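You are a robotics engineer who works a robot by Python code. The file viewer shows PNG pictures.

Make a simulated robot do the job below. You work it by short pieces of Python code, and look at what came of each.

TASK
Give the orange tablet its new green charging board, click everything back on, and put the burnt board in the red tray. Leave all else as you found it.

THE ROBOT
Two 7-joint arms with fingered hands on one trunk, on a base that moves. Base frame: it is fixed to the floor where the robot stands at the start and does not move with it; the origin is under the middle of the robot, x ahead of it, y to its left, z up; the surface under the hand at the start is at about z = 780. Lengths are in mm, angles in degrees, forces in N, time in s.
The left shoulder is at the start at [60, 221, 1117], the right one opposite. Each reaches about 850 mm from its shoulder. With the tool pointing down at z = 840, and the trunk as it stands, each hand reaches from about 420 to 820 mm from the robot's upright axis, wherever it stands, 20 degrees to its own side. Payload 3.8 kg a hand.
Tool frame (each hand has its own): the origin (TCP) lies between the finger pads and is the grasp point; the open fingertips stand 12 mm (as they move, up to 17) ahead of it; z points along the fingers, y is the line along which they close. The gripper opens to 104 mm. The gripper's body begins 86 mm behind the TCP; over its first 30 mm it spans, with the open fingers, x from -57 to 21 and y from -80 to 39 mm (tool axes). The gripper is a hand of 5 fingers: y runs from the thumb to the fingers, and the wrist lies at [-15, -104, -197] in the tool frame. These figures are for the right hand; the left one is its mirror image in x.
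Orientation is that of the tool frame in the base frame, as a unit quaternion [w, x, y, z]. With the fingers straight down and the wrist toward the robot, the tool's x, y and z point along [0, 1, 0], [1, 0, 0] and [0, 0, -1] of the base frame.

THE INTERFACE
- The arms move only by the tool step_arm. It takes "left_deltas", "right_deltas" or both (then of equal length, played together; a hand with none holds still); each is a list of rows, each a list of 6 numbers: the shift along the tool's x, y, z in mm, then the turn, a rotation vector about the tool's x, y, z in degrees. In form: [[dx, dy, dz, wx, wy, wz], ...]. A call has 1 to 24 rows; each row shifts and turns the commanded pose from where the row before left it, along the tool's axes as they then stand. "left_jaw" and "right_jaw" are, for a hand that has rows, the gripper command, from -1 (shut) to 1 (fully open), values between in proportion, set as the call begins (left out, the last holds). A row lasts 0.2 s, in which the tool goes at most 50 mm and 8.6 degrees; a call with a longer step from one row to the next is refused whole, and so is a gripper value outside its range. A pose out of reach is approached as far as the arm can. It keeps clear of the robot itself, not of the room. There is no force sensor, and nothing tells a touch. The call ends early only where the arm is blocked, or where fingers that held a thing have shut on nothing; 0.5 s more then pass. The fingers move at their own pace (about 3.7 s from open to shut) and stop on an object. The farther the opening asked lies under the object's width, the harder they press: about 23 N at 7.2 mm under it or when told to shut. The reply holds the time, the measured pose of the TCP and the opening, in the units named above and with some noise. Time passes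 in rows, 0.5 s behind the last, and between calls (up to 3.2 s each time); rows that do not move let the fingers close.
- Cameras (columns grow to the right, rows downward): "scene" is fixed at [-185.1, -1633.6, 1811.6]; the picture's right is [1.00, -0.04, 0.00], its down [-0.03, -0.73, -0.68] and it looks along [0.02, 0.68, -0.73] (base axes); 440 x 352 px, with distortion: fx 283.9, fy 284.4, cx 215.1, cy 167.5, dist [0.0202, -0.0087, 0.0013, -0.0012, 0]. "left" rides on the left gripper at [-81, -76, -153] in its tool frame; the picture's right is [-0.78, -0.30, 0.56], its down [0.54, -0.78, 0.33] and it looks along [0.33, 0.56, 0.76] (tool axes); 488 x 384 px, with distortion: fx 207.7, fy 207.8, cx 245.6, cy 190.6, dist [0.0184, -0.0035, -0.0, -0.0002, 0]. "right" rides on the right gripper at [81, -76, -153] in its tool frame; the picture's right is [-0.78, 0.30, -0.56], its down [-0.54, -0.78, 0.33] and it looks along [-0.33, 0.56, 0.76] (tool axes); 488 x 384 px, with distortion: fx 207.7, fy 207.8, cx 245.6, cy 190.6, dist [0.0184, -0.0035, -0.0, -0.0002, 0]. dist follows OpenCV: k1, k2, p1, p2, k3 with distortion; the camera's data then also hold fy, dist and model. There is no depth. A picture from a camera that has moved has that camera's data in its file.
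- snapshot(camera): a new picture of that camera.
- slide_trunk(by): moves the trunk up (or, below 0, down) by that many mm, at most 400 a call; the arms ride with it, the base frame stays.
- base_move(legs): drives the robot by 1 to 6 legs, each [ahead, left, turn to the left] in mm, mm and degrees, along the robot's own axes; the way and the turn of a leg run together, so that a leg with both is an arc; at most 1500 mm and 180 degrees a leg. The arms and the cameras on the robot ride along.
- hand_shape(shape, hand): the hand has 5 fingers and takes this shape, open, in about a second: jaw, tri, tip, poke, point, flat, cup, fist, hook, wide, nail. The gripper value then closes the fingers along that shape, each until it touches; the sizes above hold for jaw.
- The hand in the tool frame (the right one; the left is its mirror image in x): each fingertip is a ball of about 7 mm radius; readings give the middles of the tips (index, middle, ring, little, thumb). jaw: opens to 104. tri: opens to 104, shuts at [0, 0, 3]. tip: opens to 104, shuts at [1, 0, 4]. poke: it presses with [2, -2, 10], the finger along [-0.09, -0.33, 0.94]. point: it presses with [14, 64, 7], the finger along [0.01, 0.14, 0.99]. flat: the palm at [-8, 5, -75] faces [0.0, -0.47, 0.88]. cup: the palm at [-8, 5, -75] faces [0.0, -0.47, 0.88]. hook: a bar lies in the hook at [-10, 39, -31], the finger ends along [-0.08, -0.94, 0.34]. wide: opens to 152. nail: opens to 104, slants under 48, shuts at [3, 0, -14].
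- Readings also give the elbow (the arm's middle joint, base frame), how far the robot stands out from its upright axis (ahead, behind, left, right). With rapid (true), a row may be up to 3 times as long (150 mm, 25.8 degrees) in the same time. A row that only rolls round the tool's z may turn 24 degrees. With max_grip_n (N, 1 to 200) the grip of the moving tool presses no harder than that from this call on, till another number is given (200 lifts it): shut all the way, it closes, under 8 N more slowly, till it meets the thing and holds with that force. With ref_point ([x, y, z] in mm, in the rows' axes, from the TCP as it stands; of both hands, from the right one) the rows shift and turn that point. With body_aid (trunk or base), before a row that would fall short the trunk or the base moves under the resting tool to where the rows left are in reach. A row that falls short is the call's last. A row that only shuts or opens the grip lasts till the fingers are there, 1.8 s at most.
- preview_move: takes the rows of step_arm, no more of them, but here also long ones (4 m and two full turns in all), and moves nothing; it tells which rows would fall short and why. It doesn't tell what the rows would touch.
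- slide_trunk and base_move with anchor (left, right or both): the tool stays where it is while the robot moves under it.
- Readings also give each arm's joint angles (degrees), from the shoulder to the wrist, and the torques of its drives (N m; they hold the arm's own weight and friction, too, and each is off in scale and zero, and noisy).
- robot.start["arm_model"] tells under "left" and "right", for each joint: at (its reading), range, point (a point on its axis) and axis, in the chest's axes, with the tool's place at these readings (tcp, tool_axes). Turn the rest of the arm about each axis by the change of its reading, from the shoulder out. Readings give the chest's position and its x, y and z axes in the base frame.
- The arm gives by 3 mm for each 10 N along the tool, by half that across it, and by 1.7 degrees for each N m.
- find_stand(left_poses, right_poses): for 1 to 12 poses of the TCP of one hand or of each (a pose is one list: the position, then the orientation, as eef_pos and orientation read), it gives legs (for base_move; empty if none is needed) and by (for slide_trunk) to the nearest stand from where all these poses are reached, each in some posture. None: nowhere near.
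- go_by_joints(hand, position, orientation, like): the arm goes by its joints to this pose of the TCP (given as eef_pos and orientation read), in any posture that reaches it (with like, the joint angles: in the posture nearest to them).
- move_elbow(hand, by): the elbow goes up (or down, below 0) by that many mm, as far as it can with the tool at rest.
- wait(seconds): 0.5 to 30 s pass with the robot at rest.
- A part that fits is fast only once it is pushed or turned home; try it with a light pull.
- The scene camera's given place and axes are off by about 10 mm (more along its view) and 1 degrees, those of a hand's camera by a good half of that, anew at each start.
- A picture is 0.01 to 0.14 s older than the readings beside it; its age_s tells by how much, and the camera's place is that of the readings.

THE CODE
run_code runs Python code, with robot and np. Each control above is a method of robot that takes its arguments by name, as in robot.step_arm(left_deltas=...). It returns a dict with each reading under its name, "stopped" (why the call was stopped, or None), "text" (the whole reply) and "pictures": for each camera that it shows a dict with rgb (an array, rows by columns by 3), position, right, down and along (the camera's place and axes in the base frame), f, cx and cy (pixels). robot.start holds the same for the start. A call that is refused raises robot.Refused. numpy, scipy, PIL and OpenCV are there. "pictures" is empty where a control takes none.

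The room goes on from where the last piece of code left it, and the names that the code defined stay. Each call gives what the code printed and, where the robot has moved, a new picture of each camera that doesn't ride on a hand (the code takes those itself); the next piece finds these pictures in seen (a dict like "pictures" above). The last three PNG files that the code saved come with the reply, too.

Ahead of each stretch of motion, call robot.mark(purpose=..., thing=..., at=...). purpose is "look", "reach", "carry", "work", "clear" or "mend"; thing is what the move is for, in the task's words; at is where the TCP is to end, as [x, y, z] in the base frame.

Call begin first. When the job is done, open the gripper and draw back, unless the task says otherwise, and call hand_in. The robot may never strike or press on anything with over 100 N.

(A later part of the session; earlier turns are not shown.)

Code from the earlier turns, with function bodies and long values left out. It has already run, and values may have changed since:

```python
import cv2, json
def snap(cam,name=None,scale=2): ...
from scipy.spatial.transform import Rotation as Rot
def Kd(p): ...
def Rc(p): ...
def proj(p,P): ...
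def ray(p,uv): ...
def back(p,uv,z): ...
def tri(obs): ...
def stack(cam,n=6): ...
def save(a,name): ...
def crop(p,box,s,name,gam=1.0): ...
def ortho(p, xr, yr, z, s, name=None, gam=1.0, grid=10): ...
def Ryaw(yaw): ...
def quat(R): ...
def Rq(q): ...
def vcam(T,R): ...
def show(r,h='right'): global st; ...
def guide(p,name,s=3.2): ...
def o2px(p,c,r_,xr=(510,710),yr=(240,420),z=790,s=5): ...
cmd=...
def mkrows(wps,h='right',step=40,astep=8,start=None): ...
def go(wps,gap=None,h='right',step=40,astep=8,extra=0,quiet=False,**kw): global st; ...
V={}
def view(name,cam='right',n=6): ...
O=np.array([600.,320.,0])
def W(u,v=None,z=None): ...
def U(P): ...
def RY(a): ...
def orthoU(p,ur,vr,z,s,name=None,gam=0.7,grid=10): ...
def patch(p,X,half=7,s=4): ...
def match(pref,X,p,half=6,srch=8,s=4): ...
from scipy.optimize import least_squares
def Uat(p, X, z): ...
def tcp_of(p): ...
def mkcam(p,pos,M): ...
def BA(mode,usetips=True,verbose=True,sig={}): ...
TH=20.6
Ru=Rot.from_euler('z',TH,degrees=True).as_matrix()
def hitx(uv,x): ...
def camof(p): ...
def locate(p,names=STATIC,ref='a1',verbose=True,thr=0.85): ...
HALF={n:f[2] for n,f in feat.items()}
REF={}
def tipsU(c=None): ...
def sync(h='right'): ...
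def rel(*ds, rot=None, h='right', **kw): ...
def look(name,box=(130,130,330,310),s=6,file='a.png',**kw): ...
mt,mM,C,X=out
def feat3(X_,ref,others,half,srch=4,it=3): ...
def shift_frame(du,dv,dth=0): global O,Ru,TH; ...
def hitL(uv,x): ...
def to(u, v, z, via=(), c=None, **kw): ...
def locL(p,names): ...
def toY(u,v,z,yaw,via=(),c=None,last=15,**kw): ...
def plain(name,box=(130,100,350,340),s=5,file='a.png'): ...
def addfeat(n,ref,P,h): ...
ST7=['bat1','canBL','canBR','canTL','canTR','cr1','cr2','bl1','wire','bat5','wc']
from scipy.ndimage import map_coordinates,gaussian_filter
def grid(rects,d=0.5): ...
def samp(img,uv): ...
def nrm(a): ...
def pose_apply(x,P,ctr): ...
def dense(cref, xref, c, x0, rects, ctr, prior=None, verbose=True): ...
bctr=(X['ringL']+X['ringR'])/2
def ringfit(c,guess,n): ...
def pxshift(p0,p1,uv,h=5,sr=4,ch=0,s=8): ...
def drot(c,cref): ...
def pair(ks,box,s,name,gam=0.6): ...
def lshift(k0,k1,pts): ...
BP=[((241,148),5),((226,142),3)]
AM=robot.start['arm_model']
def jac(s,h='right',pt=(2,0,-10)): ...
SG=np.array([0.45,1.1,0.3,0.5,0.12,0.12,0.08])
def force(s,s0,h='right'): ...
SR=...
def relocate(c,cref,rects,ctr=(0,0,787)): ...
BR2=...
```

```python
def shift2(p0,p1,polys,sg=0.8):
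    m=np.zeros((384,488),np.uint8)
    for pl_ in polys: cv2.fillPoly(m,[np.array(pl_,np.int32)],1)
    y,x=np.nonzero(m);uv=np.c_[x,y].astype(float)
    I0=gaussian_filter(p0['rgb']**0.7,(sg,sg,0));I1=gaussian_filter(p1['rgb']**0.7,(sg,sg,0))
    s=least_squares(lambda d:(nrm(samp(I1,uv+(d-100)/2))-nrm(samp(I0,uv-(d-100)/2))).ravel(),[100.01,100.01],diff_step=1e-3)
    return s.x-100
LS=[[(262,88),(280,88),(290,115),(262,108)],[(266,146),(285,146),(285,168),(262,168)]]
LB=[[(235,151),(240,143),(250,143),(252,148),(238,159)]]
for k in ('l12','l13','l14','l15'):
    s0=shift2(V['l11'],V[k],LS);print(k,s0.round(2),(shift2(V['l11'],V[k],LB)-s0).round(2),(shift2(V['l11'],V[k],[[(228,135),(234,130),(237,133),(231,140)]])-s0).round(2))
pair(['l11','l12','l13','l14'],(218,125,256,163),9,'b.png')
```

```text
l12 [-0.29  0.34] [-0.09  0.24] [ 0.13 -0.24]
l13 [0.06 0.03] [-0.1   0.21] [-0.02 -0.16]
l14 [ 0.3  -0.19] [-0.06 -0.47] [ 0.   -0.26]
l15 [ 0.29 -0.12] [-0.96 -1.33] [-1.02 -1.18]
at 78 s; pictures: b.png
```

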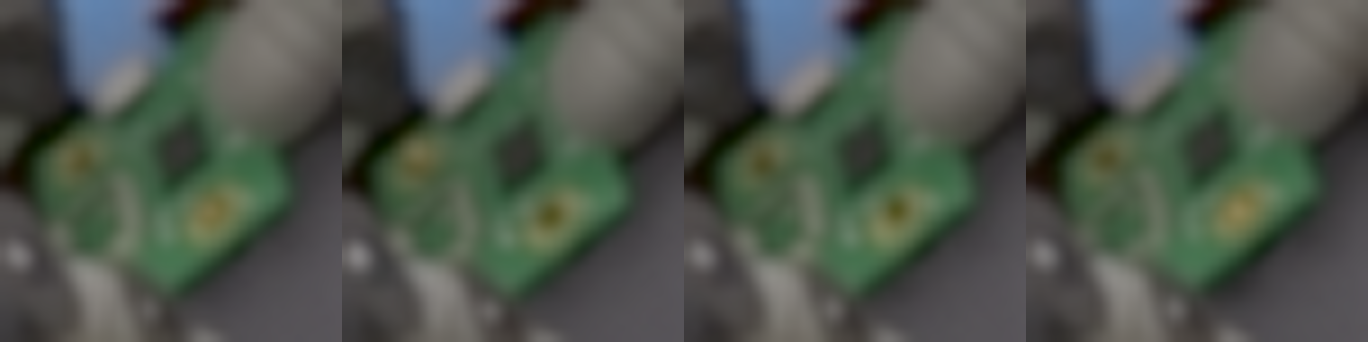

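```python
robot.mark(purpose="work",thing="new green charging board: seat again and press over each pin",at=W(-7,11,778).round().tolist())
rel((0.3,-0.2,4.5,4.5),(0,0,-4.5,4.5),(0,0,-5.3,1.8))
c=look('n12',names=ST7,file=None);view('l16','left')
s0=shift2(V['l12'],V['l16'],LS);print(s0.round(2),(shift2(V['l12'],V['l16'],LB)-s0).round(2))
ok=U(c['T'])[2]<778.3
if ok:
    rel((0,0,0.8),gap=42,quiet=True,extra=2)
    rel((0,0,10,5),quiet=True)
    c=look('n13',names=ST7,box=(170,120,330,310),s=6);view('l17','left')
    save(np.hstack([orthoU(C[k],(-35,25),(-32,36),787.2,9) for k in ('b1','n13')]),'b.png')
```

```text
t 80.1 stop None pos [589.7, 323.8, 777.5] yaw 20.46 z [ 0.0105 -0.0024 -0.9999] gap 29.7 base [35.5, 236.7, 16.9]
   q [58.2, 34.4, -64.4, 103.0, 25.6, -75.3, 57.8] tau [10.63, 1.83, 5.15, 2.35, -0.5, 0.26, -0.02]
   cmd [588.8 326.8 775.7] err [ 0.9 -3.   1.8] tips [1.8, 20.4, -14.1] [1.9, -24.7, -14.7]
locate 10 dU [0.8 0.8 0.1] drot [-0.04  0.14  0.27] rms 0.1 TCP U [ -6.71  10.98 777.6 ]
tips (array([ 13.6,  12.9, 791.8]), array([-31.5,  12.9, 792.1]))
[-0.21 -0.66] [-0.33  0.06]
locate 10 dU [0.33 0.44 0.42] drot [-0.03  0.09  0.38] rms 0.11 TCP U [ -7.3   11.42 786.62]
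tips (array([ 21.3,  12.3, 801.3]), array([-36.9,  12.8, 801.2]))
at 83 s; pictures: scene, a.png, b.png
```

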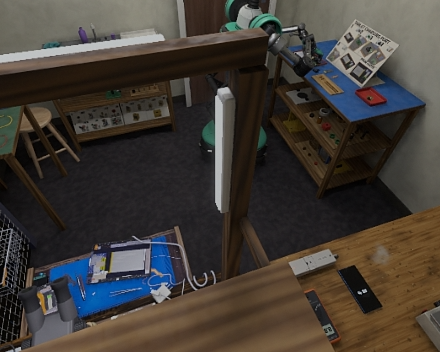

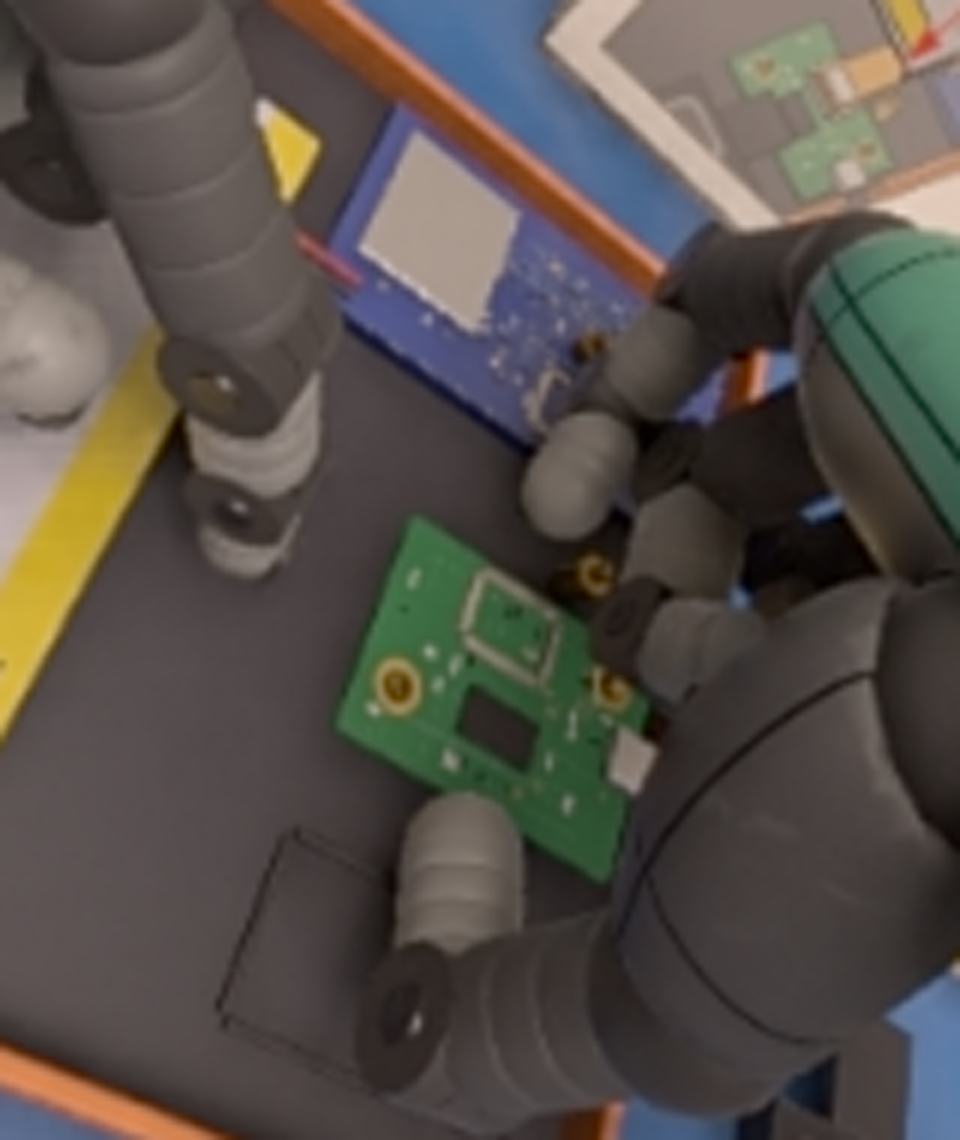

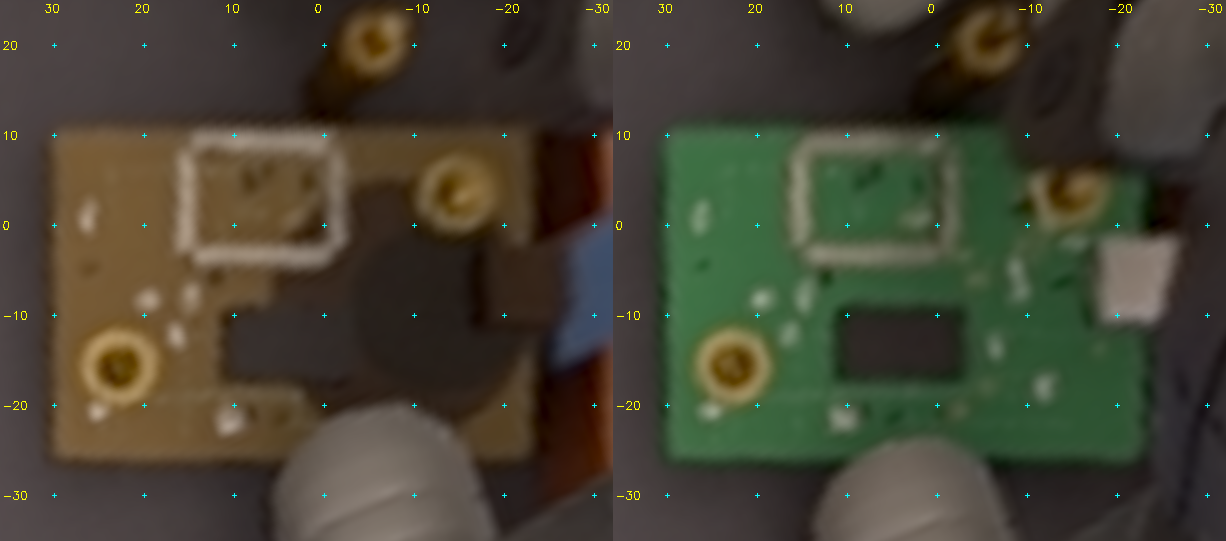

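```python
to(-26.5,13.2,771,via=[(-26.5,13.2,786.5,5),(-26.5,13.2,782,5)],last=2.8,gap=12,extra=1)
c=look('p1',names=ST7,box=(170,120,330,310),s=5);print(force(st,V['n6']['st']));view('l18','left')
rel((0,0,17,9),(9,-28,0,15),(0,0,-6,6),(0,0,-11,2.8),extra=1)
c=look('p2',names=ST7,box=(170,120,330,310),s=5,file='b.png');print(force(st,V['n6']['st']));view('l19','left')
pair(['l17','l18','l19'],(208,110,267,170),8,'c.png')
```

```text
t 85.2 stop None pos [571.6, 320.9, 779.6] yaw 20.36 z [ 0.019   0.0063 -0.9998] gap 12.0 base [35.5, 236.7, 16.9]
   q [57.2, 36.4, -65.5, 107.5, 24.2, -76.2, 60.7] tau [5.57, 3.06, 2.04, 1.0, 0.49, -0.27, -0.11]
   cmd [570.3 321.7 770.8] err [ 1.3 -0.8  8.8] tips [2.9, 12.8, -15.3] [3.0, -14.5, -15.4]
locate 8 dU [-0.21  0.01 -0.96] drot [ 0.03 -0.01  0.43] rms 0.21 TCP U [-25.68  13.85 778.64]
tips (array([-13.2,  16.8, 794.2]), array([-40.5,  16.8, 793.7]))
[ -2.4   0.4 -10.8]
t 87.7 stop None pos [592.5, 297.3, 780.7] yaw 20.52 z [ 0.0212  0.0096 -0.9997] gap 11.6 base [35.5, 236.7, 16.8]
   q [56.6, 39.8, -63.1, 106.6, 26.9, -72.9, 57.1] tau [3.53, 3.43, 0.03, 0.68, 1.34, -0.94, -0.29]
   cmd [588.5 298.7 770.8] err [ 4.  -1.4  9.9] tips [4.3, 10.6, -16.8] [3.0, -14.5, -15.4]
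few []
tips (array([ -4. , -11.3, 797.7]), array([-29.1, -12.6, 795.8]))
[ -6.2   0.2 -13.3]
at 88 s; pictures: scene, a.png, b.png, c.png
```

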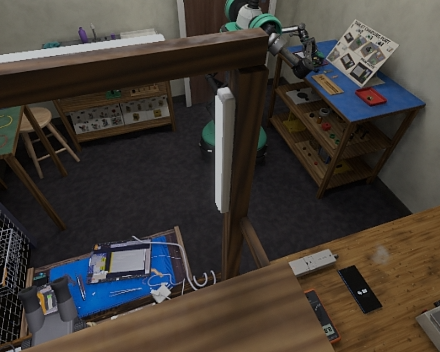

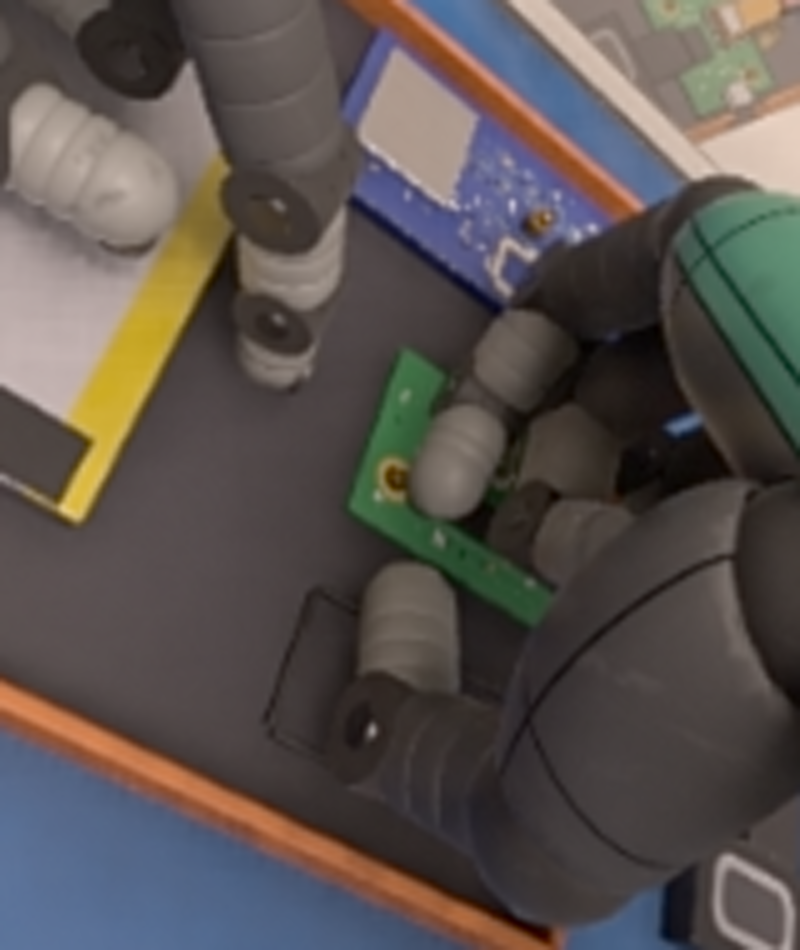

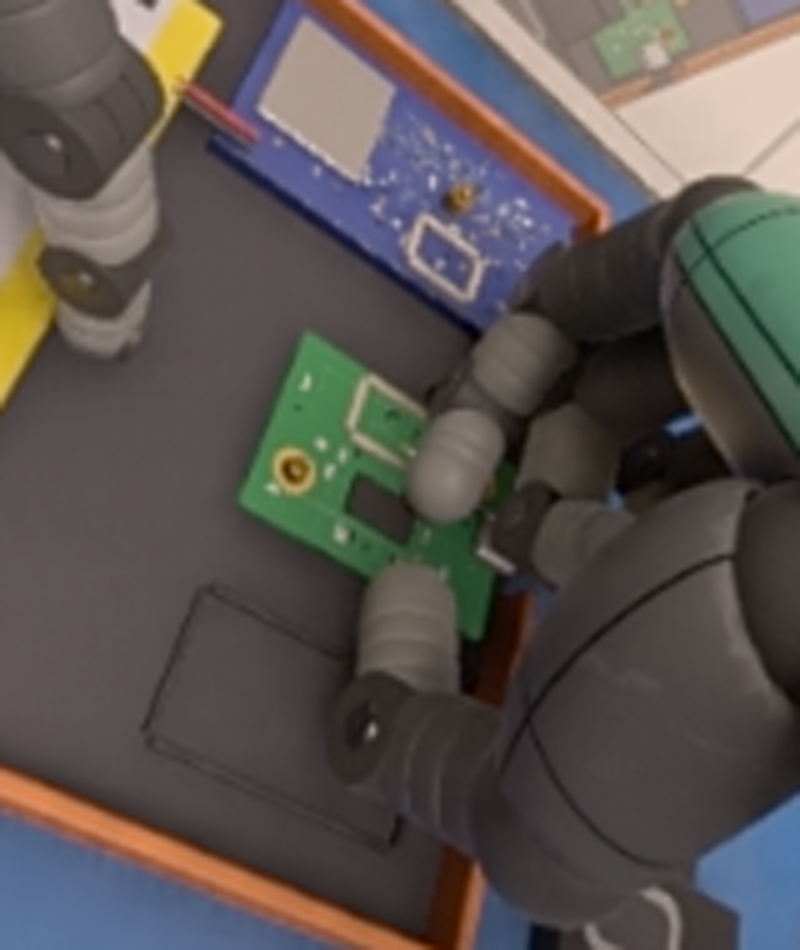

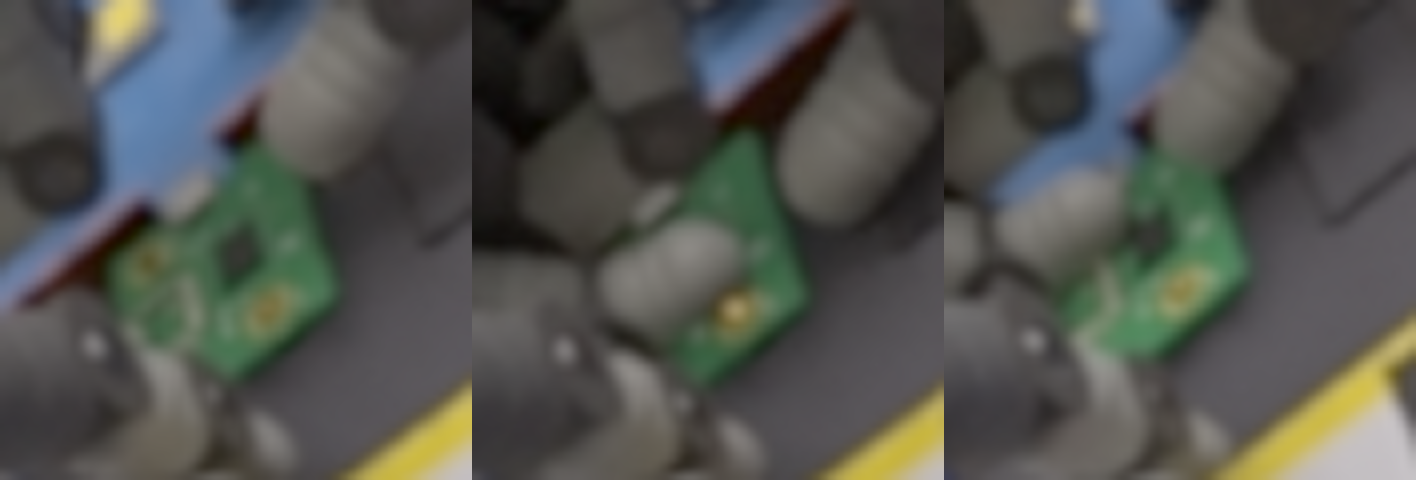

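```python
def findtablet(p,names,bias=(0.4,-0.2,0.37),srch=16):
    c=camof(p);A_=[];B_=[]
    for n in names:
        uv,s=match(C[REF.get(n,'a1')],X[n],c,HALF[n],srch)
        if uv is not None and s>0.85: A_.append(X[n]);B_.append(U(back(c,uv,X[n][2])))
    A_=np.array(A_);B_=np.array(B_)
    s=least_squares(lambda d:(Rot.from_euler('z',d[2],degrees=True).apply(A_)[:,:2]+d[:2]-B_[:,:2]).ravel(),[0,0,0],loss='soft_l1',f_scale=0.5)
    print(len(A_),s.x.round(2),s.fun.round(1));return s.x
d1=findtablet(V['n13'],ST7);d2=findtablet(V['p2'],ST7)
shift_frame(*(d2-d1));print(O,TH)
C['p2']=c=locate(V['p2'],ST7);print(tipsU(c))
save(np.hstack([orthoU(C[k],(-35,85),(-32,66),787.2,6) for k in ('n13','p2')]),'b.png')
print(U(np.array(st['left_eef_pos'])+Rq(st['left_orientation'])@st['left_fingertips'][0]),st['left_fingertips'][0])
```

```text
10 [-0.64 -0.33 -0.44] [ 0.   0.1 -0.1  0.   0.   0.1  0.1  0.2  0.3 -0.2  0.1 -0.2 -0.2 -0.
  0.   0.  -0.1  0.2 -0.3 -0.2]
10 [  4.03 -10.94   0.94] [ 0.4 -0.1 -0.5  0.1 -0.2 -0.1 -0.5  0.2 -0.2 -0.3  0.3  0.1  0.4  0.1
 -0.2 -0.   0.4 -0.   0.1  0. ]
[608.40612987 308.61389509   0.        ] 21.972342963279623
locate 10 dU [ 0.92  0.09 -0.24] drot [-0.1   0.2   0.32] rms 0.15 TCP U [-18.06  -4.45 780.46]
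(array([-7.700e+00, -3.000e-01,  7.975e+02]), array([-32.8,  -1.2, 795.6]))
[-10.12465653  62.39817909 787.22488056] [-13.4, 63.8, -0.2]
at 88 s; pictures: b.png
```

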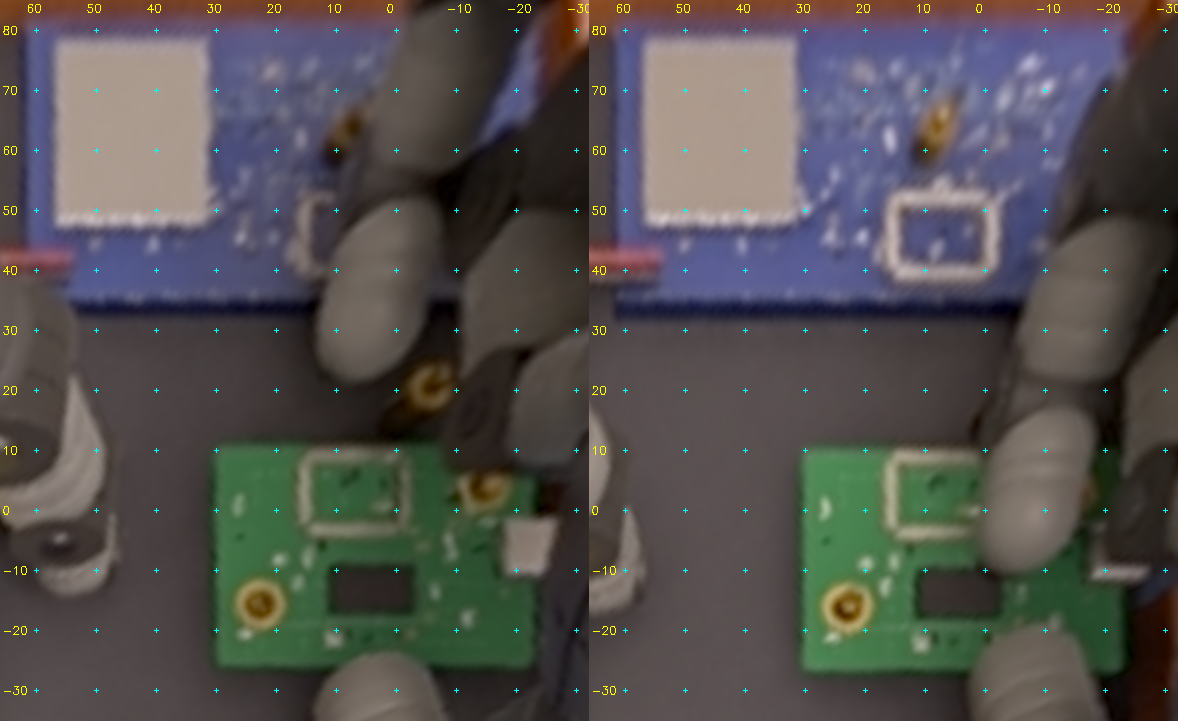

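```python
rel((0,0,20,10),quiet=True)
c=look('p3',names=ST7,file=None)
toY(-17.5,-15.8,769.5,0,via=[(-17.5,-15.8,789,0,8),(-17.5,-15.8,783,0,6)],last=3.4,extra=1)
c=look('p4',names=ST7,box=(170,120,330,310),s=5);print(force(st,V['n6']['st']));view('l20','left')
pair(['l19','l20'],(208,110,267,170),8,'c.png')
```

```text
locate 10 dU [-0.18 -0.84  0.11] drot [-0.04  0.19  0.18] rms 0.11 TCP U [-21.81  -3.66 790.11]
tips (array([ -6.1,  -2.2, 800.5]), array([-3.630e+01, -3.000e-01,  8.055e+02]))
t 90.7 stop None pos [601.0, 288.8, 779.1] yaw 21.86 z [ 0.0178  0.0049 -0.9998] gap 13.2 base [35.6, 236.8, 16.9]
   q [57.2, 41.5, -63.2, 105.9, 28.8, -70.7, 55.1] tau [4.7, 2.7, 0.89, 1.14, 1.17, -1.26, -0.26]
   cmd [597.1 289.  770.2] err [ 3.9 -0.2  8.9] tips [3.9, 10.4, -18.0] [3.3, -9.8, -16.6]
locate 10 dU [ 0.74 -0.4  -0.2 ] drot [-0.31  0.11  0.14] rms 0.15 TCP U [-13.54 -16.01 778.9 ]
tips (array([ -3.4, -12. , 797. ]), array([-23.6, -12.6, 795.3]))
[ -8.1  -0.9 -10. ]
at 91 s; pictures: scene, a.png, c.png
```

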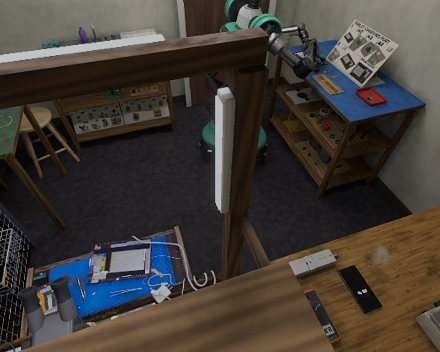

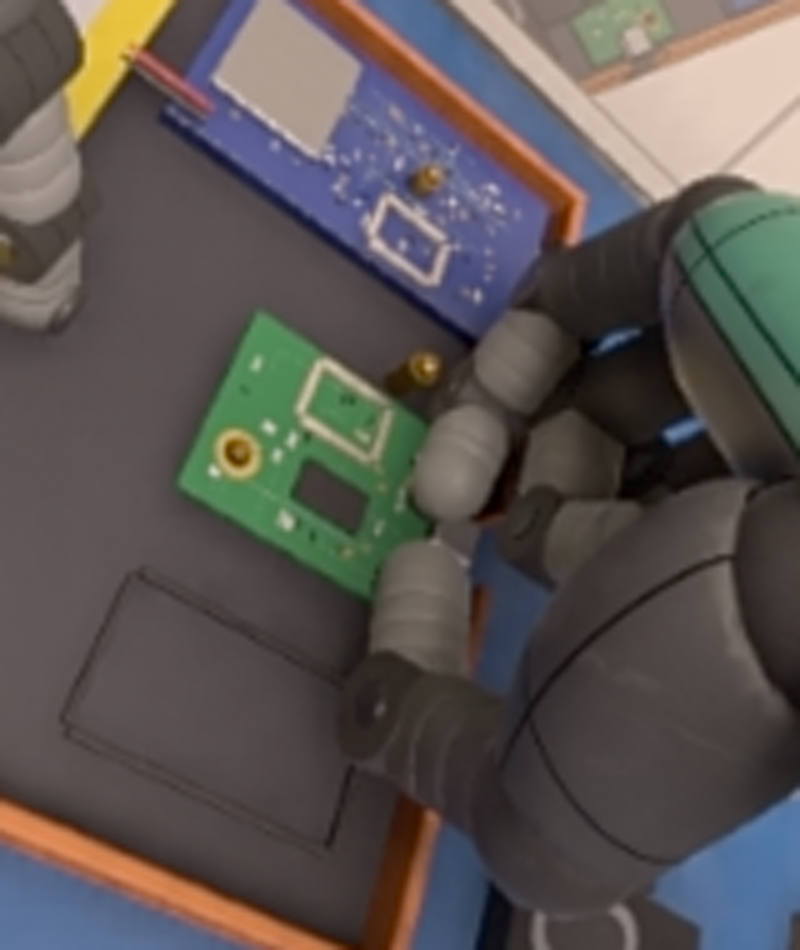

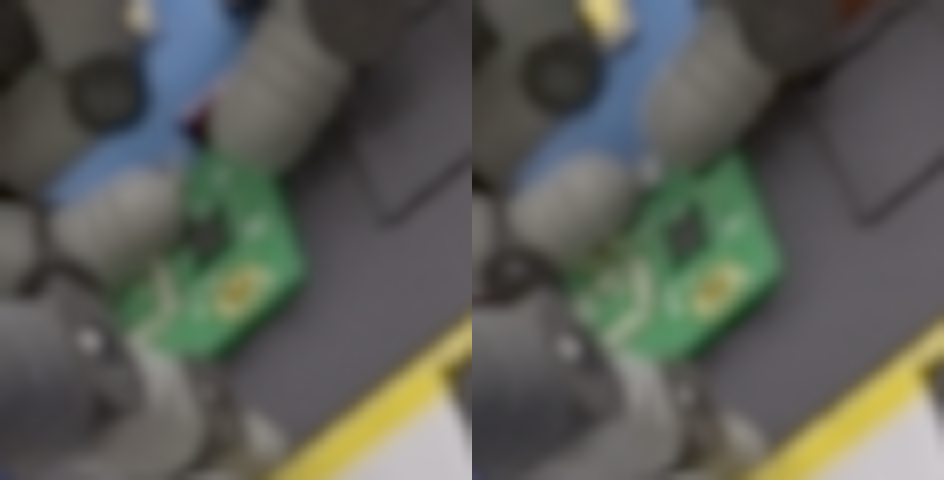

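```python
robot.mark(purpose="clear",thing="orange tablet (left finger)",at=(cmd['left'][0]+Ru@[40,38,28]).round().tolist())
rel((0,-2,16,8),(40,40,12,30),h='left',quiet=True)
robot.mark(purpose="work",thing="new green charging board: check with a light pull",at=W(-7,11,780).round().tolist())
rel((0,0,26,13),quiet=True)
c=look('p5',names=ST7,file=None)
toY(-7.6,11,788,0,via=[(-9,8,796,0,14)],last=4.5,gap=44)
c=look('p6',names=ST7,file=None)
to(-7.6,11,777.3,last=3.6)
c=look('p7',names=ST7,box=(170,120,330,310),s=5);view('l21','left')
crop(V['l21'],(190,70,320,200),7,'c.png',0.6)
```

```text
locate 10 dU [0.96 0.07 1.79] drot [-0.15  0.09  0.24] rms 0.13 TCP U [-16.95 -16.23 795.69]
tips (array([  4.9, -15.1, 803. ]), array([-31.1, -13.3, 810.8]))
t 95.0 stop None pos [597.1, 316.9, 785.6] yaw 21.76 z [ 0.0022 -0.0039 -1.    ] gap 43.9 base [35.5, 236.7, 16.9]
   q [59.0, 36.4, -63.3, 103.8, 28.7, -74.6, 55.1] tau [12.4, 2.0, 5.92, 3.05, -0.95, 0.65, 0.06]
   cmd [595.6 317.8 788.5] err [ 1.5 -0.9 -2.9] tips [1.2, 29.9, -14.0] [1.3, -29.5, -15.4]
locate 10 dU [-0.09 -0.44  2.01] drot [-0.03  0.13  0.24] rms 0.15 TCP U [ -7.47  11.47 787.61]
tips (array([ 22.5,  12.8, 801.6]), array([-36.9,  12.8, 803.1]))
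t 95.9 stop None pos [596.5, 315.9, 778.4] yaw 21.76 z [ 0.0022 -0.0039 -1.    ] gap 43.9 base [35.5, 236.8, 16.9]
   q [58.3, 36.2, -63.6, 102.9, 27.9, -73.4, 55.2] tau [12.01, 0.46, 6.35, 1.82, -0.82, 0.57, -0.03]
   cmd [595.6 317.3 778.2] err [ 0.9 -1.4  0.2] tips [1.2, 29.9, -14.0] [1.3, -29.5, -15.4]
locate 10 dU [ 1.6  -0.21 -0.25] drot [0.01 0.08 0.26] rms 0.11 TCP U [ -6.72  11.01 778.15]
tips (array([ 23.2,  12.3, 792.1]), array([-36.2,  12.3, 793.6]))
at 96 s; pictures: scene, a.png, c.png
```

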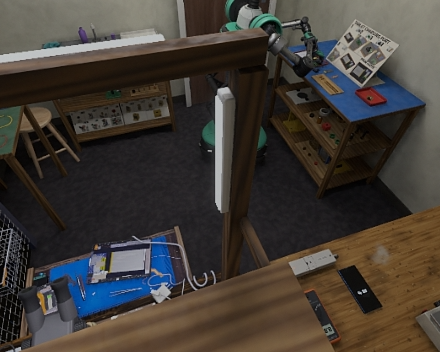

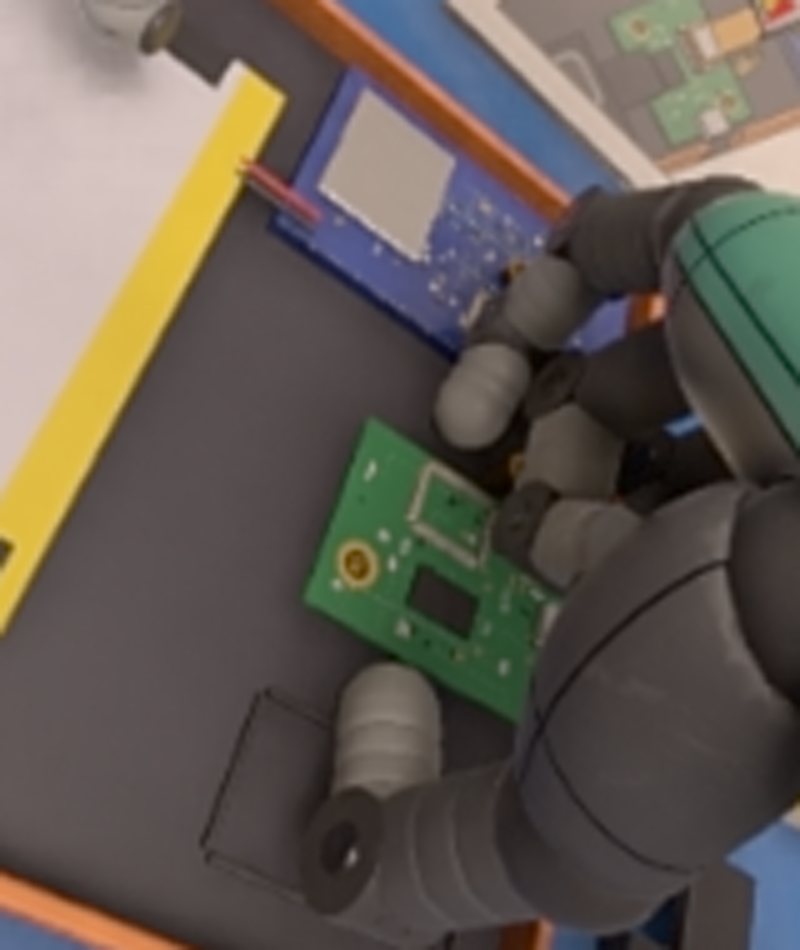

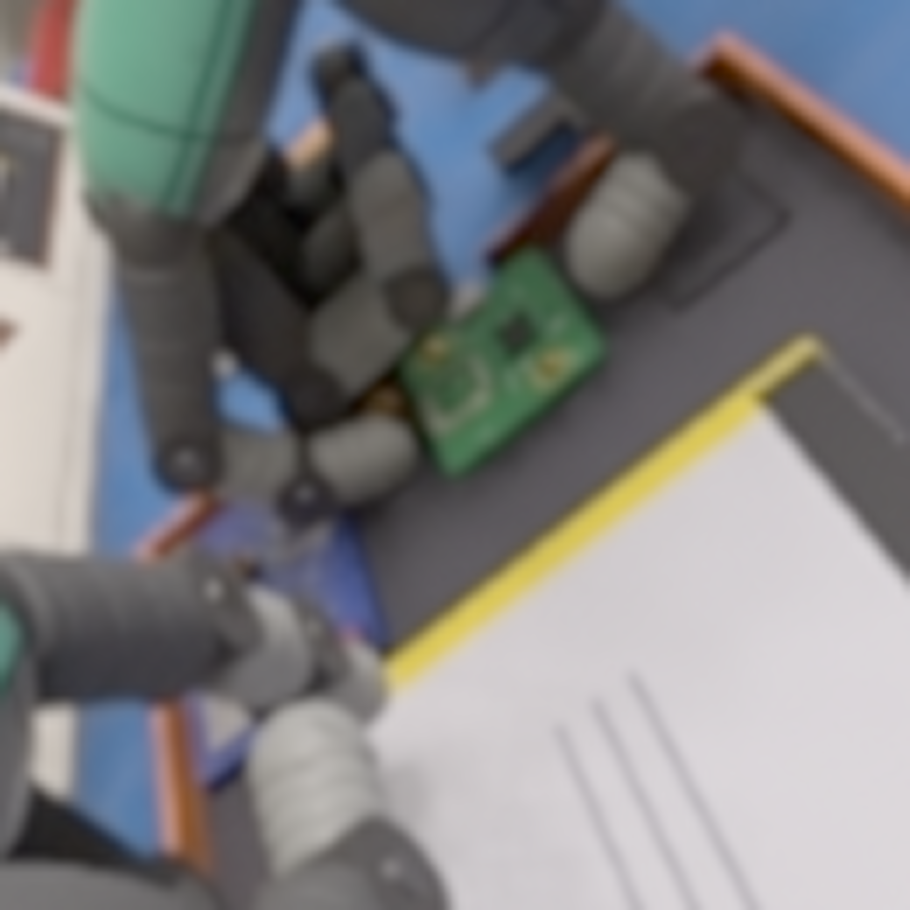

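```python
rel((-0.3,0,-0.5),gap=0,max_grip_n=6,extra=5)
c=look('p8',names=ST7,file=None);view('l22','left')
rel((0,0,3.6,0.6))
c=look('p9',names=ST7,box=(170,120,330,310),s=5);view('l23','left');print(force(st,V['n11']['st']))
LS2=[[(287,72),(300,72),(312,92),(295,92)]];LB2=[[(252,118),(262,108),(272,115),(278,120),(256,139),(251,134)]]
for k in('l22','l23'): print(k,shift2(V['l21'],V[k],LS2).round(2),shift2(V['l21'],V[k],LB2).round(2))
pair(['l22','l23'],(235,70,315,150),8,'c.png')
```

```text
t 97.9 stop None pos [596.0, 315.4, 779.0] yaw 21.76 z [ 0.0022 -0.0039 -1.    ] gap 29.1 base [35.5, 236.8, 16.9]
   q [58.3, 36.2, -63.6, 103.0, 27.9, -73.5, 55.2] tau [11.29, 2.33, 5.33, 2.72, -0.67, 0.52, 0.06]
   cmd [595.3 317.2 777.7] err [ 0.7 -1.8  1.3] tips [1.3, 21.2, -13.3] [2.5, -24.3, -14.5]
locate 10 dU [ 2.5   0.26 -0.53] drot [-0.01  0.06  0.48] rms 0.14 TCP U [ -6.47  11.2  778.47]
tips (array([ 14.7,  12.7, 791.8]), array([-30.8,  13.6, 793. ]))
t 99.2 stop None pos [596.1, 313.8, 779.1] yaw 21.76 z [ 5.0e-04 -2.8e-03 -1.0e+00] gap 29.0 base [35.5, 236.8, 16.9]
   q [58.3, 36.3, -63.6, 103.2, 27.9, -73.6, 55.2] tau [12.69, 1.51, 6.74, 2.77, -0.88, 0.48, 0.0]
   cmd [595.3 317.2 781.3] err [ 0.8 -3.4 -2.2] tips [1.3, 21.2, -13.3] [2.5, -24.3, -14.5]
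locate 10 dU [ 3.1   1.14 -0.23] drot [-0.04  0.08  0.5 ] rms 0.16 TCP U [ -6.38  10.56 778.87]
tips (array([ 14.8,  12. , 792.1]), array([-30.7,  13. , 793.4]))
[ 1.2 -0.3 -0.1]
l22 [ 0.58 -0.61] [ 0.91 -0.46]
l23 [ 0.7 -0.8] [ 0.78 -1.07]
at 99 s; pictures: scene, a.png, c.png
```

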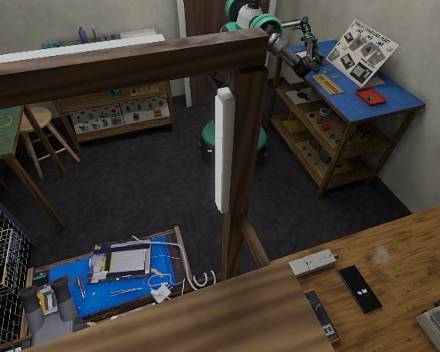

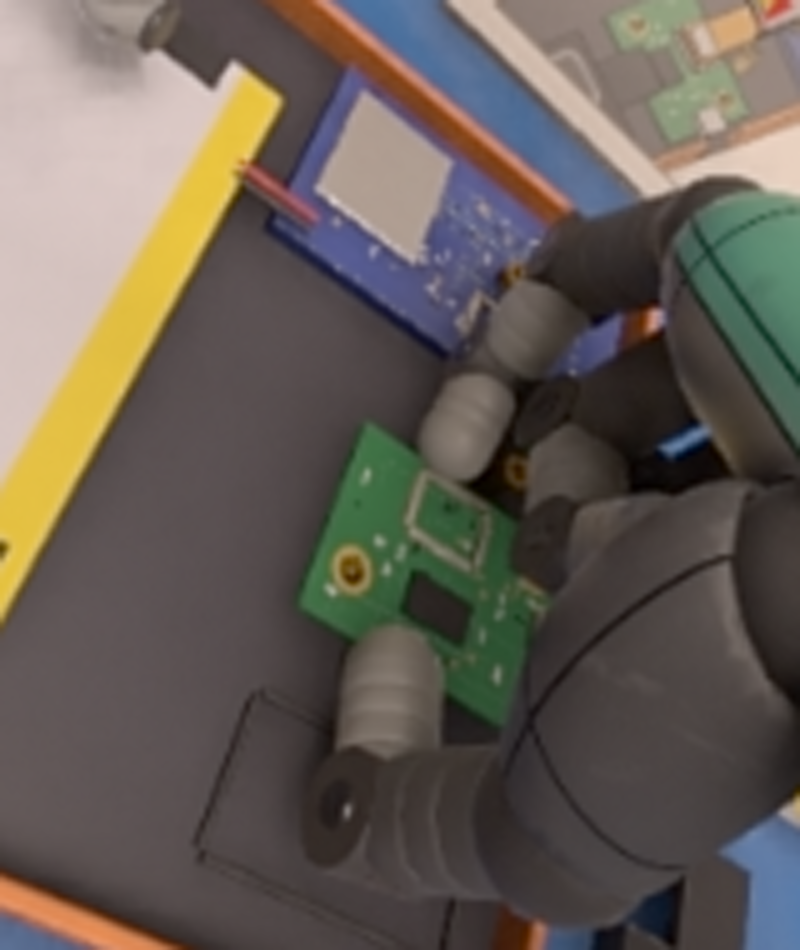

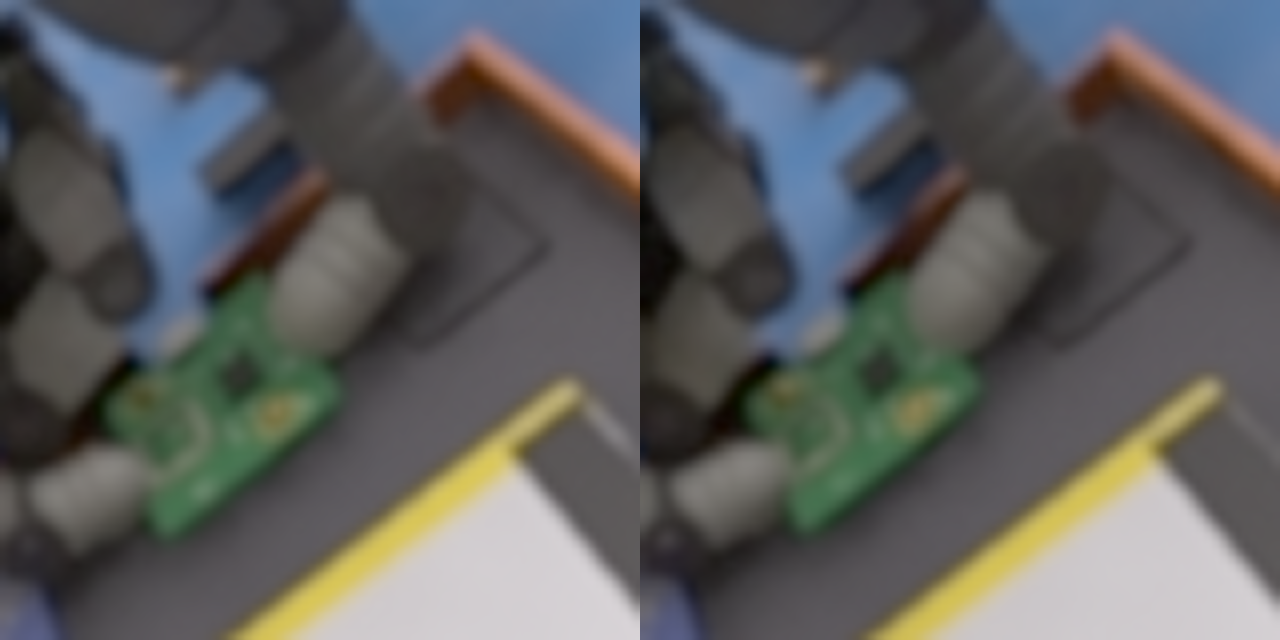

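```python
rel((0,0,2,0.5))
c=look('p10',names=ST7,box=(170,120,330,310),s=5);view('l24','left');print(force(st,V['n11']['st']))
LS3=[[(296,112),(312,112),(312,130),(296,130)]]
for k in('l22','l23','l24'): print(k,shift2(V['l21'],V[k],LS2).round(2),shift2(V['l21'],V[k],LS3).round(2),shift2(V['l21'],V[k],LB2).round(2))
pair(['l22','l24'],(235,70,315,150),8,'c.png')
```

```text
t 100.3 stop None pos [596.6, 316.3, 782.1] yaw 21.76 z [ 0.0022 -0.0039 -1.    ] gap 28.9 base [35.5, 236.8, 16.9]
   q [58.5, 36.3, -63.4, 103.5, 28.1, -74.0, 55.1] tau [12.74, 1.54, 6.01, 3.18, -0.78, 0.46, -0.02]
   cmd [595.3 317.2 783.3] err [ 1.3 -0.9 -1.2] tips [1.3, 21.2, -13.3] [2.5, -24.3, -14.5]
locate 10 dU [ 2.03 -0.59  0.35] drot [0.1  0.07 0.62] rms 0.16 TCP U [ -6.04  10.96 782.45]
tips (array([ 15.2,  12.4, 795.7]), array([-30.4,  13.3, 797. ]))
[ 0.8  0.  -0.6]
l22 [ 0.58 -0.61] [ 0.58 -0.3 ] [ 0.91 -0.46]
l23 [ 0.7 -0.8] [ 0.78 -0.61] [ 0.78 -1.07]
l24 [ 1.07 -0.91] [ 1.04 -0.74] [-0.49 -2.66]
at 100 s; pictures: scene, a.png, c.png
```

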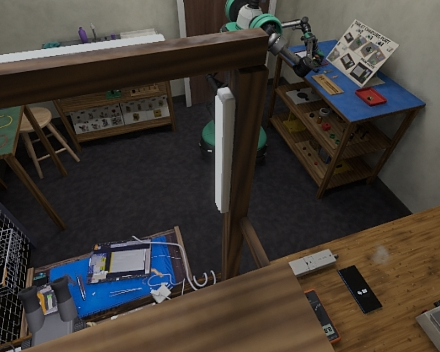

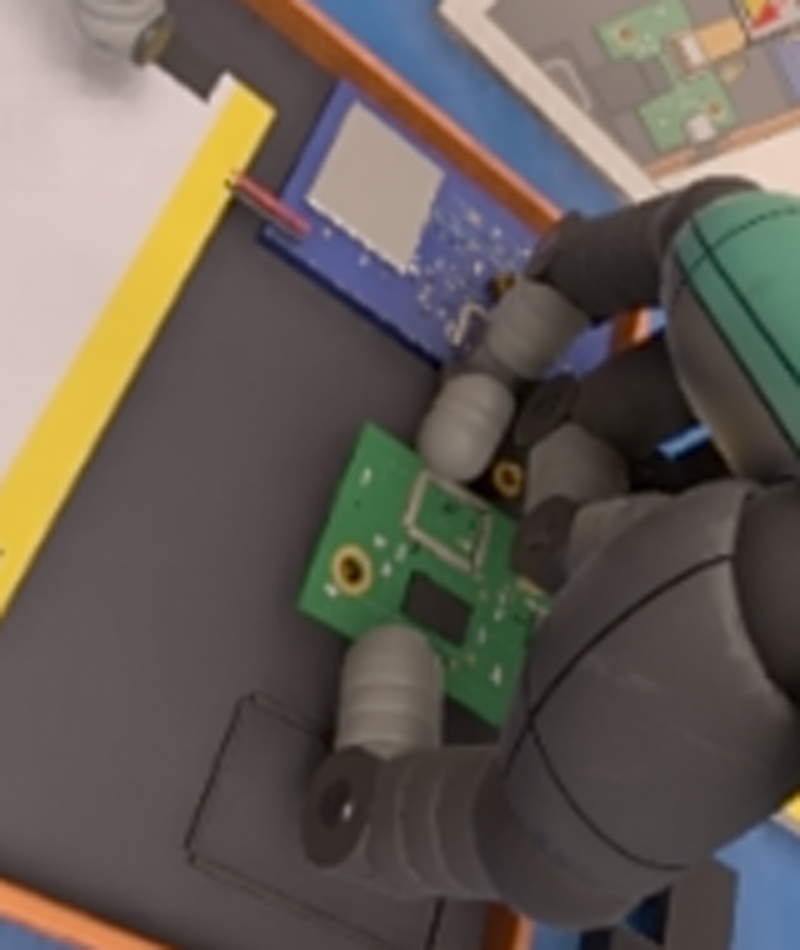

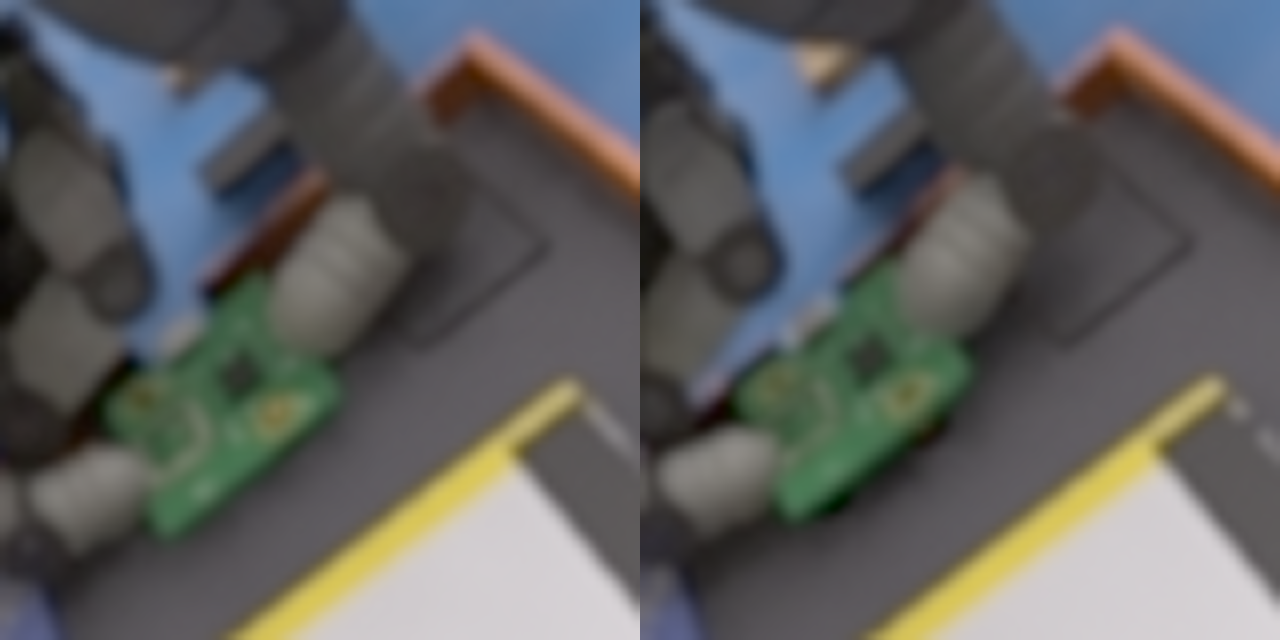

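```python
FIX=[.002,.002,5,5,5,.002]
BR3=[(-23,-9,17,28,787.2),(-14,6,14,29,787.2),(3,14,24,34,787.2),(-29,-19,24,34,787.2),(-19,-7,0,13,788)]
SRb=[(44,82,28,60,788),(50,72,17,29,786.5),(-56,-35,64,95,788),(-68,-38,26,34,784),(-82,-72,20,100,790.2)]
print('old board');
for k in ('b2','b3'):
    q=relocate(C[k],C['b1'],SRb);print(k,end=' ');dense(C['b1'],np.zeros(6),q,np.zeros(6),BR3,bctr,prior=FIX)
print('new board vs old');q=relocate(C['n13'],C['b1'],SRb);C13=q
for k in ('n7','n8','n9','n10','n12','p2','p3','p4','p5','p6','p7','p8','p9'):
    q=relocate(C[k],C13,SRb);print(k,U(q['T']).round(2),end=' ');dense(C13,np.zeros(6),q,np.zeros(6),BR3,bctr,prior=FIX)
print('flex, shield')
SRf=[(-23,-9,17,28,787.2),(-2,10,-21,-8,787.2),(-60,-44,-2,26,791.4),(-56,-35,64,95,788),(-29,-19,24,34,787.2),(-29,-19,-25,-15,787.2)]
for k in ('f3','f4','f5','f7'):
    q=relocate(C[k],C['f2'],SRf);print(k,U(q['T']).round(2),end=' ');dense(C['f2'],np.zeros(6),q,np.zeros(6),[(-3,9,1.5,14,791.1)],(2,8,791),prior=[.002,.002,5,5,5,5])
for k in ('a5','a6'):
    q=relocate(C[k],C['a4'],SRf);print(k,U(q['T']).round(2),end=' ');dense(C['a4'],np.zeros(6),q,np.zeros(6),[(-6,9,-6,21,792.8)],(2,8,792),prior=[.002,.002,5,5,5,5])
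```

```text
old board
b2 pose [ 0.13 -0.12  0.   -0.   -0.   -0.11] mis [0.03, 0.1, 0.02, 0.01, 0.02]
b3 pose [-0.55 -0.18  0.   -0.    0.   -0.55] mis [0.04, 0.14, 0.03, 0.01, 0.03]
new board vs old
n7 [ -6.97  10.98 778.1 ] pose [-0.56  0.17  0.    0.    0.   -0.61] mis [0.03, 0.04, 0.01, 0.01, 0.02]
n8 [ -6.75  11.15 777.72] pose [-0.05  0.28  0.    0.   -0.   -0.42] mis [0.04, 0.07, 0.01, 0.01, 0.03]
n9 [ -6.81  11.13 777.97] pose [-0.28  0.34  0.    0.    0.   -0.51] mis [0.03, 0.07, 0.01, 0.01, 0.02]
n10 [ -7.51  11.33 778.76] pose [-0.49  0.06  0.    0.    0.   -0.63] mis [0.04, 0.06, 0.02, 0.02, 0.02]
n12 [ -6.66  10.91 777.87] pose [-0.04  0.04  0.    0.    0.   -0.39] mis [0.03, 0.07, 0.01, 0.02, 0.02]
p2 [-17.94  -4.57 780.27] pose [-0.81  0.45  0.    0.   -0.   -0.24] mis [0.04, 0.04, 0.01, 0.01, 0.04]
p3 [-21.7   -3.7  790.14] pose [ 0.13  0.09  0.    0.   -0.   -0.32] mis [0.02, 0.02, 0.01, 0.01, 0.01]
p4 [-13.38 -16.12 778.62] pose [-0.76  0.04  0.    0.   -0.   -0.34] mis [0.04, 0.05, 0.01, 0.01, 0.01]
p5 [-16.95 -16.17 795.51] pose [ 0.24 -0.19  0.    0.   -0.    0.01] mis [0.03, 0.04, 0.01, 0.01, 0.01]
p6 [ -7.47  11.48 788.04] pose [ 0.38 -0.49 -0.    0.    0.   -0.27] mis [0.02, 0.01, 0.0, 0.0, 0.0]
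p7 [ -6.62  10.97 778.37] pose [ 0.3  -0.34 -0.    0.    0.   -0.38] mis [0.03, 0.05, 0.01, 0.01, 0.01]
p8 [ -6.43  11.07 778.73] pose [-0.83  0.09  0.    0.    0.   -1.04] mis [0.03, 0.04, 0.01, 0.01, 0.02]
p9 [ -6.33  10.45 779.28] pose [-0.67 -0.75  0.    0.   -0.   -0.94] mis [0.02, 0.03, 0.01, 0.01, 0.03]
flex, shield
f3 [ 32.     9.57 780.42] pose [ 0.    0.02  0.    0.    0.   -0.  ] mis [0.01]
f4 [ 31.87  10.51 781.78] pose [-0.07 -0.24  0.   -0.   -0.    0.  ] mis [0.02]
f5 [ 31.97  10.42 781.62] pose [-0.05 -0.2   0.   -0.   -0.    0.  ] mis [0.02]
f7 [ 32.11  10.32 781.66] pose [ 0.01 -0.12  0.   -0.    0.   -0.  ] mis [0.02]
a5 [ 33.28   8.23 782.41] pose [ 0.05 -0.02 -0.   -0.   -0.    0.  ] mis [0.0]
a6 [ 34.17   8.37 782.01] pose [ 0.03 -0.03 -0.   -0.    0.    0.  ] mis [0.0]
at 100 s; pictures: none, as the robot has not moved
```

```python
def chan(c,k):
    q=dict(c);q['rgb']=np.repeat(c['rgb'][...,k:k+1],3,2);return q
RA=[(-21,-10,17.5,28.5,787.2),(-14,5,13,29,787.2)];RB=[(3,14,24,34,787.2),(-29,-21,26,34,787.2)]
for k,ref in [('b1','b2'),('b3','b2'),('p7','b2'),('p8','b2'),('p6','b2'),('n13','b2'),('n9','b2'),('n8','b2'),('n7','b2'),('n12','b2'),('p5','b1'),('p3','b1')]:
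    q=relocate(C[k],C[ref],SRb)
    a=dense(chan(C[ref],0),np.zeros(6),chan(q,0),np.zeros(6),RA,X['ringL'],prior=[.002,.002,5,5,5,5],verbose=False)
    b=dense(chan(C[ref],1),np.zeros(6),chan(q,1),np.zeros(6),RB,X['ringL'],prior=[.002,.002,5,5,5,5],verbose=False)
    print(k,ref,a[:2].round(2),b[:2].round(2))
SRs=[(-56,-40,64,95,788),(-82,-72,-10,40,790.2),(-82,-72,40,100,790.2),(-82,-60,-32,-22,790.2),(-56,-30,180,205,788)]
for k in ('s2','s3'):
    q=relocate(C[k],C['s1'],SRs);print(k,U(q['T']).round(2),end=' ');dense(C['s1'],np.zeros(6),q,np.zeros(6),[(-61,-43,-2,26,791.4)],(-52,12,791),prior=FIX)
save(np.hstack([orthoU(C[k],(-23,-8),(15,31),787.2,16,grid=0) for k in ('f2','b2','b3','p7','p8')]),'a.png')
crop(V['R1'],(285,50,385,150),12,'b.png')
```

```text
b1 b2 [-0.23  0.06] [ 0.11 -0.12]
b3 b2 [-0.53 -0.05] [-0.39 -0.02]
p7 b2 [ 0.34 -0.51] [ 0.36 -0.27]
p8 b2 [-0.52  0.04] [-0.58  0.08]
p6 b2 [ 0.31 -0.57] [ 0.42 -0.31]
n13 b2 [-0.11 -0.21] [-0.07  0.03]
n9 b2 [-0.2   0.19] [-0.09  0.54]
n8 b2 [0.02 0.18] [-0.08  0.4 ]
n7 b2 [-0.41  0.01] [-0.36  0.28]
n12 b2 [ 0.08 -0.18] [-0.    0.07]
p5 b1 [ 0.28 -0.34] [-0.09 -0.07]
p3 b1 [ 0.3  -0.01] [-0.13  0.37]
s2 [-29.6    6.24 782.05] pose [ 0.02 -0.06 -0.   -0.    0.    0.  ] mis [0.0]
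s3 [-29.62   6.93 780.24] pose [ 0.   -0.07 -0.   -0.    0.    0.12] mis [0.01]
at 100 s; pictures: a.png, b.png
```

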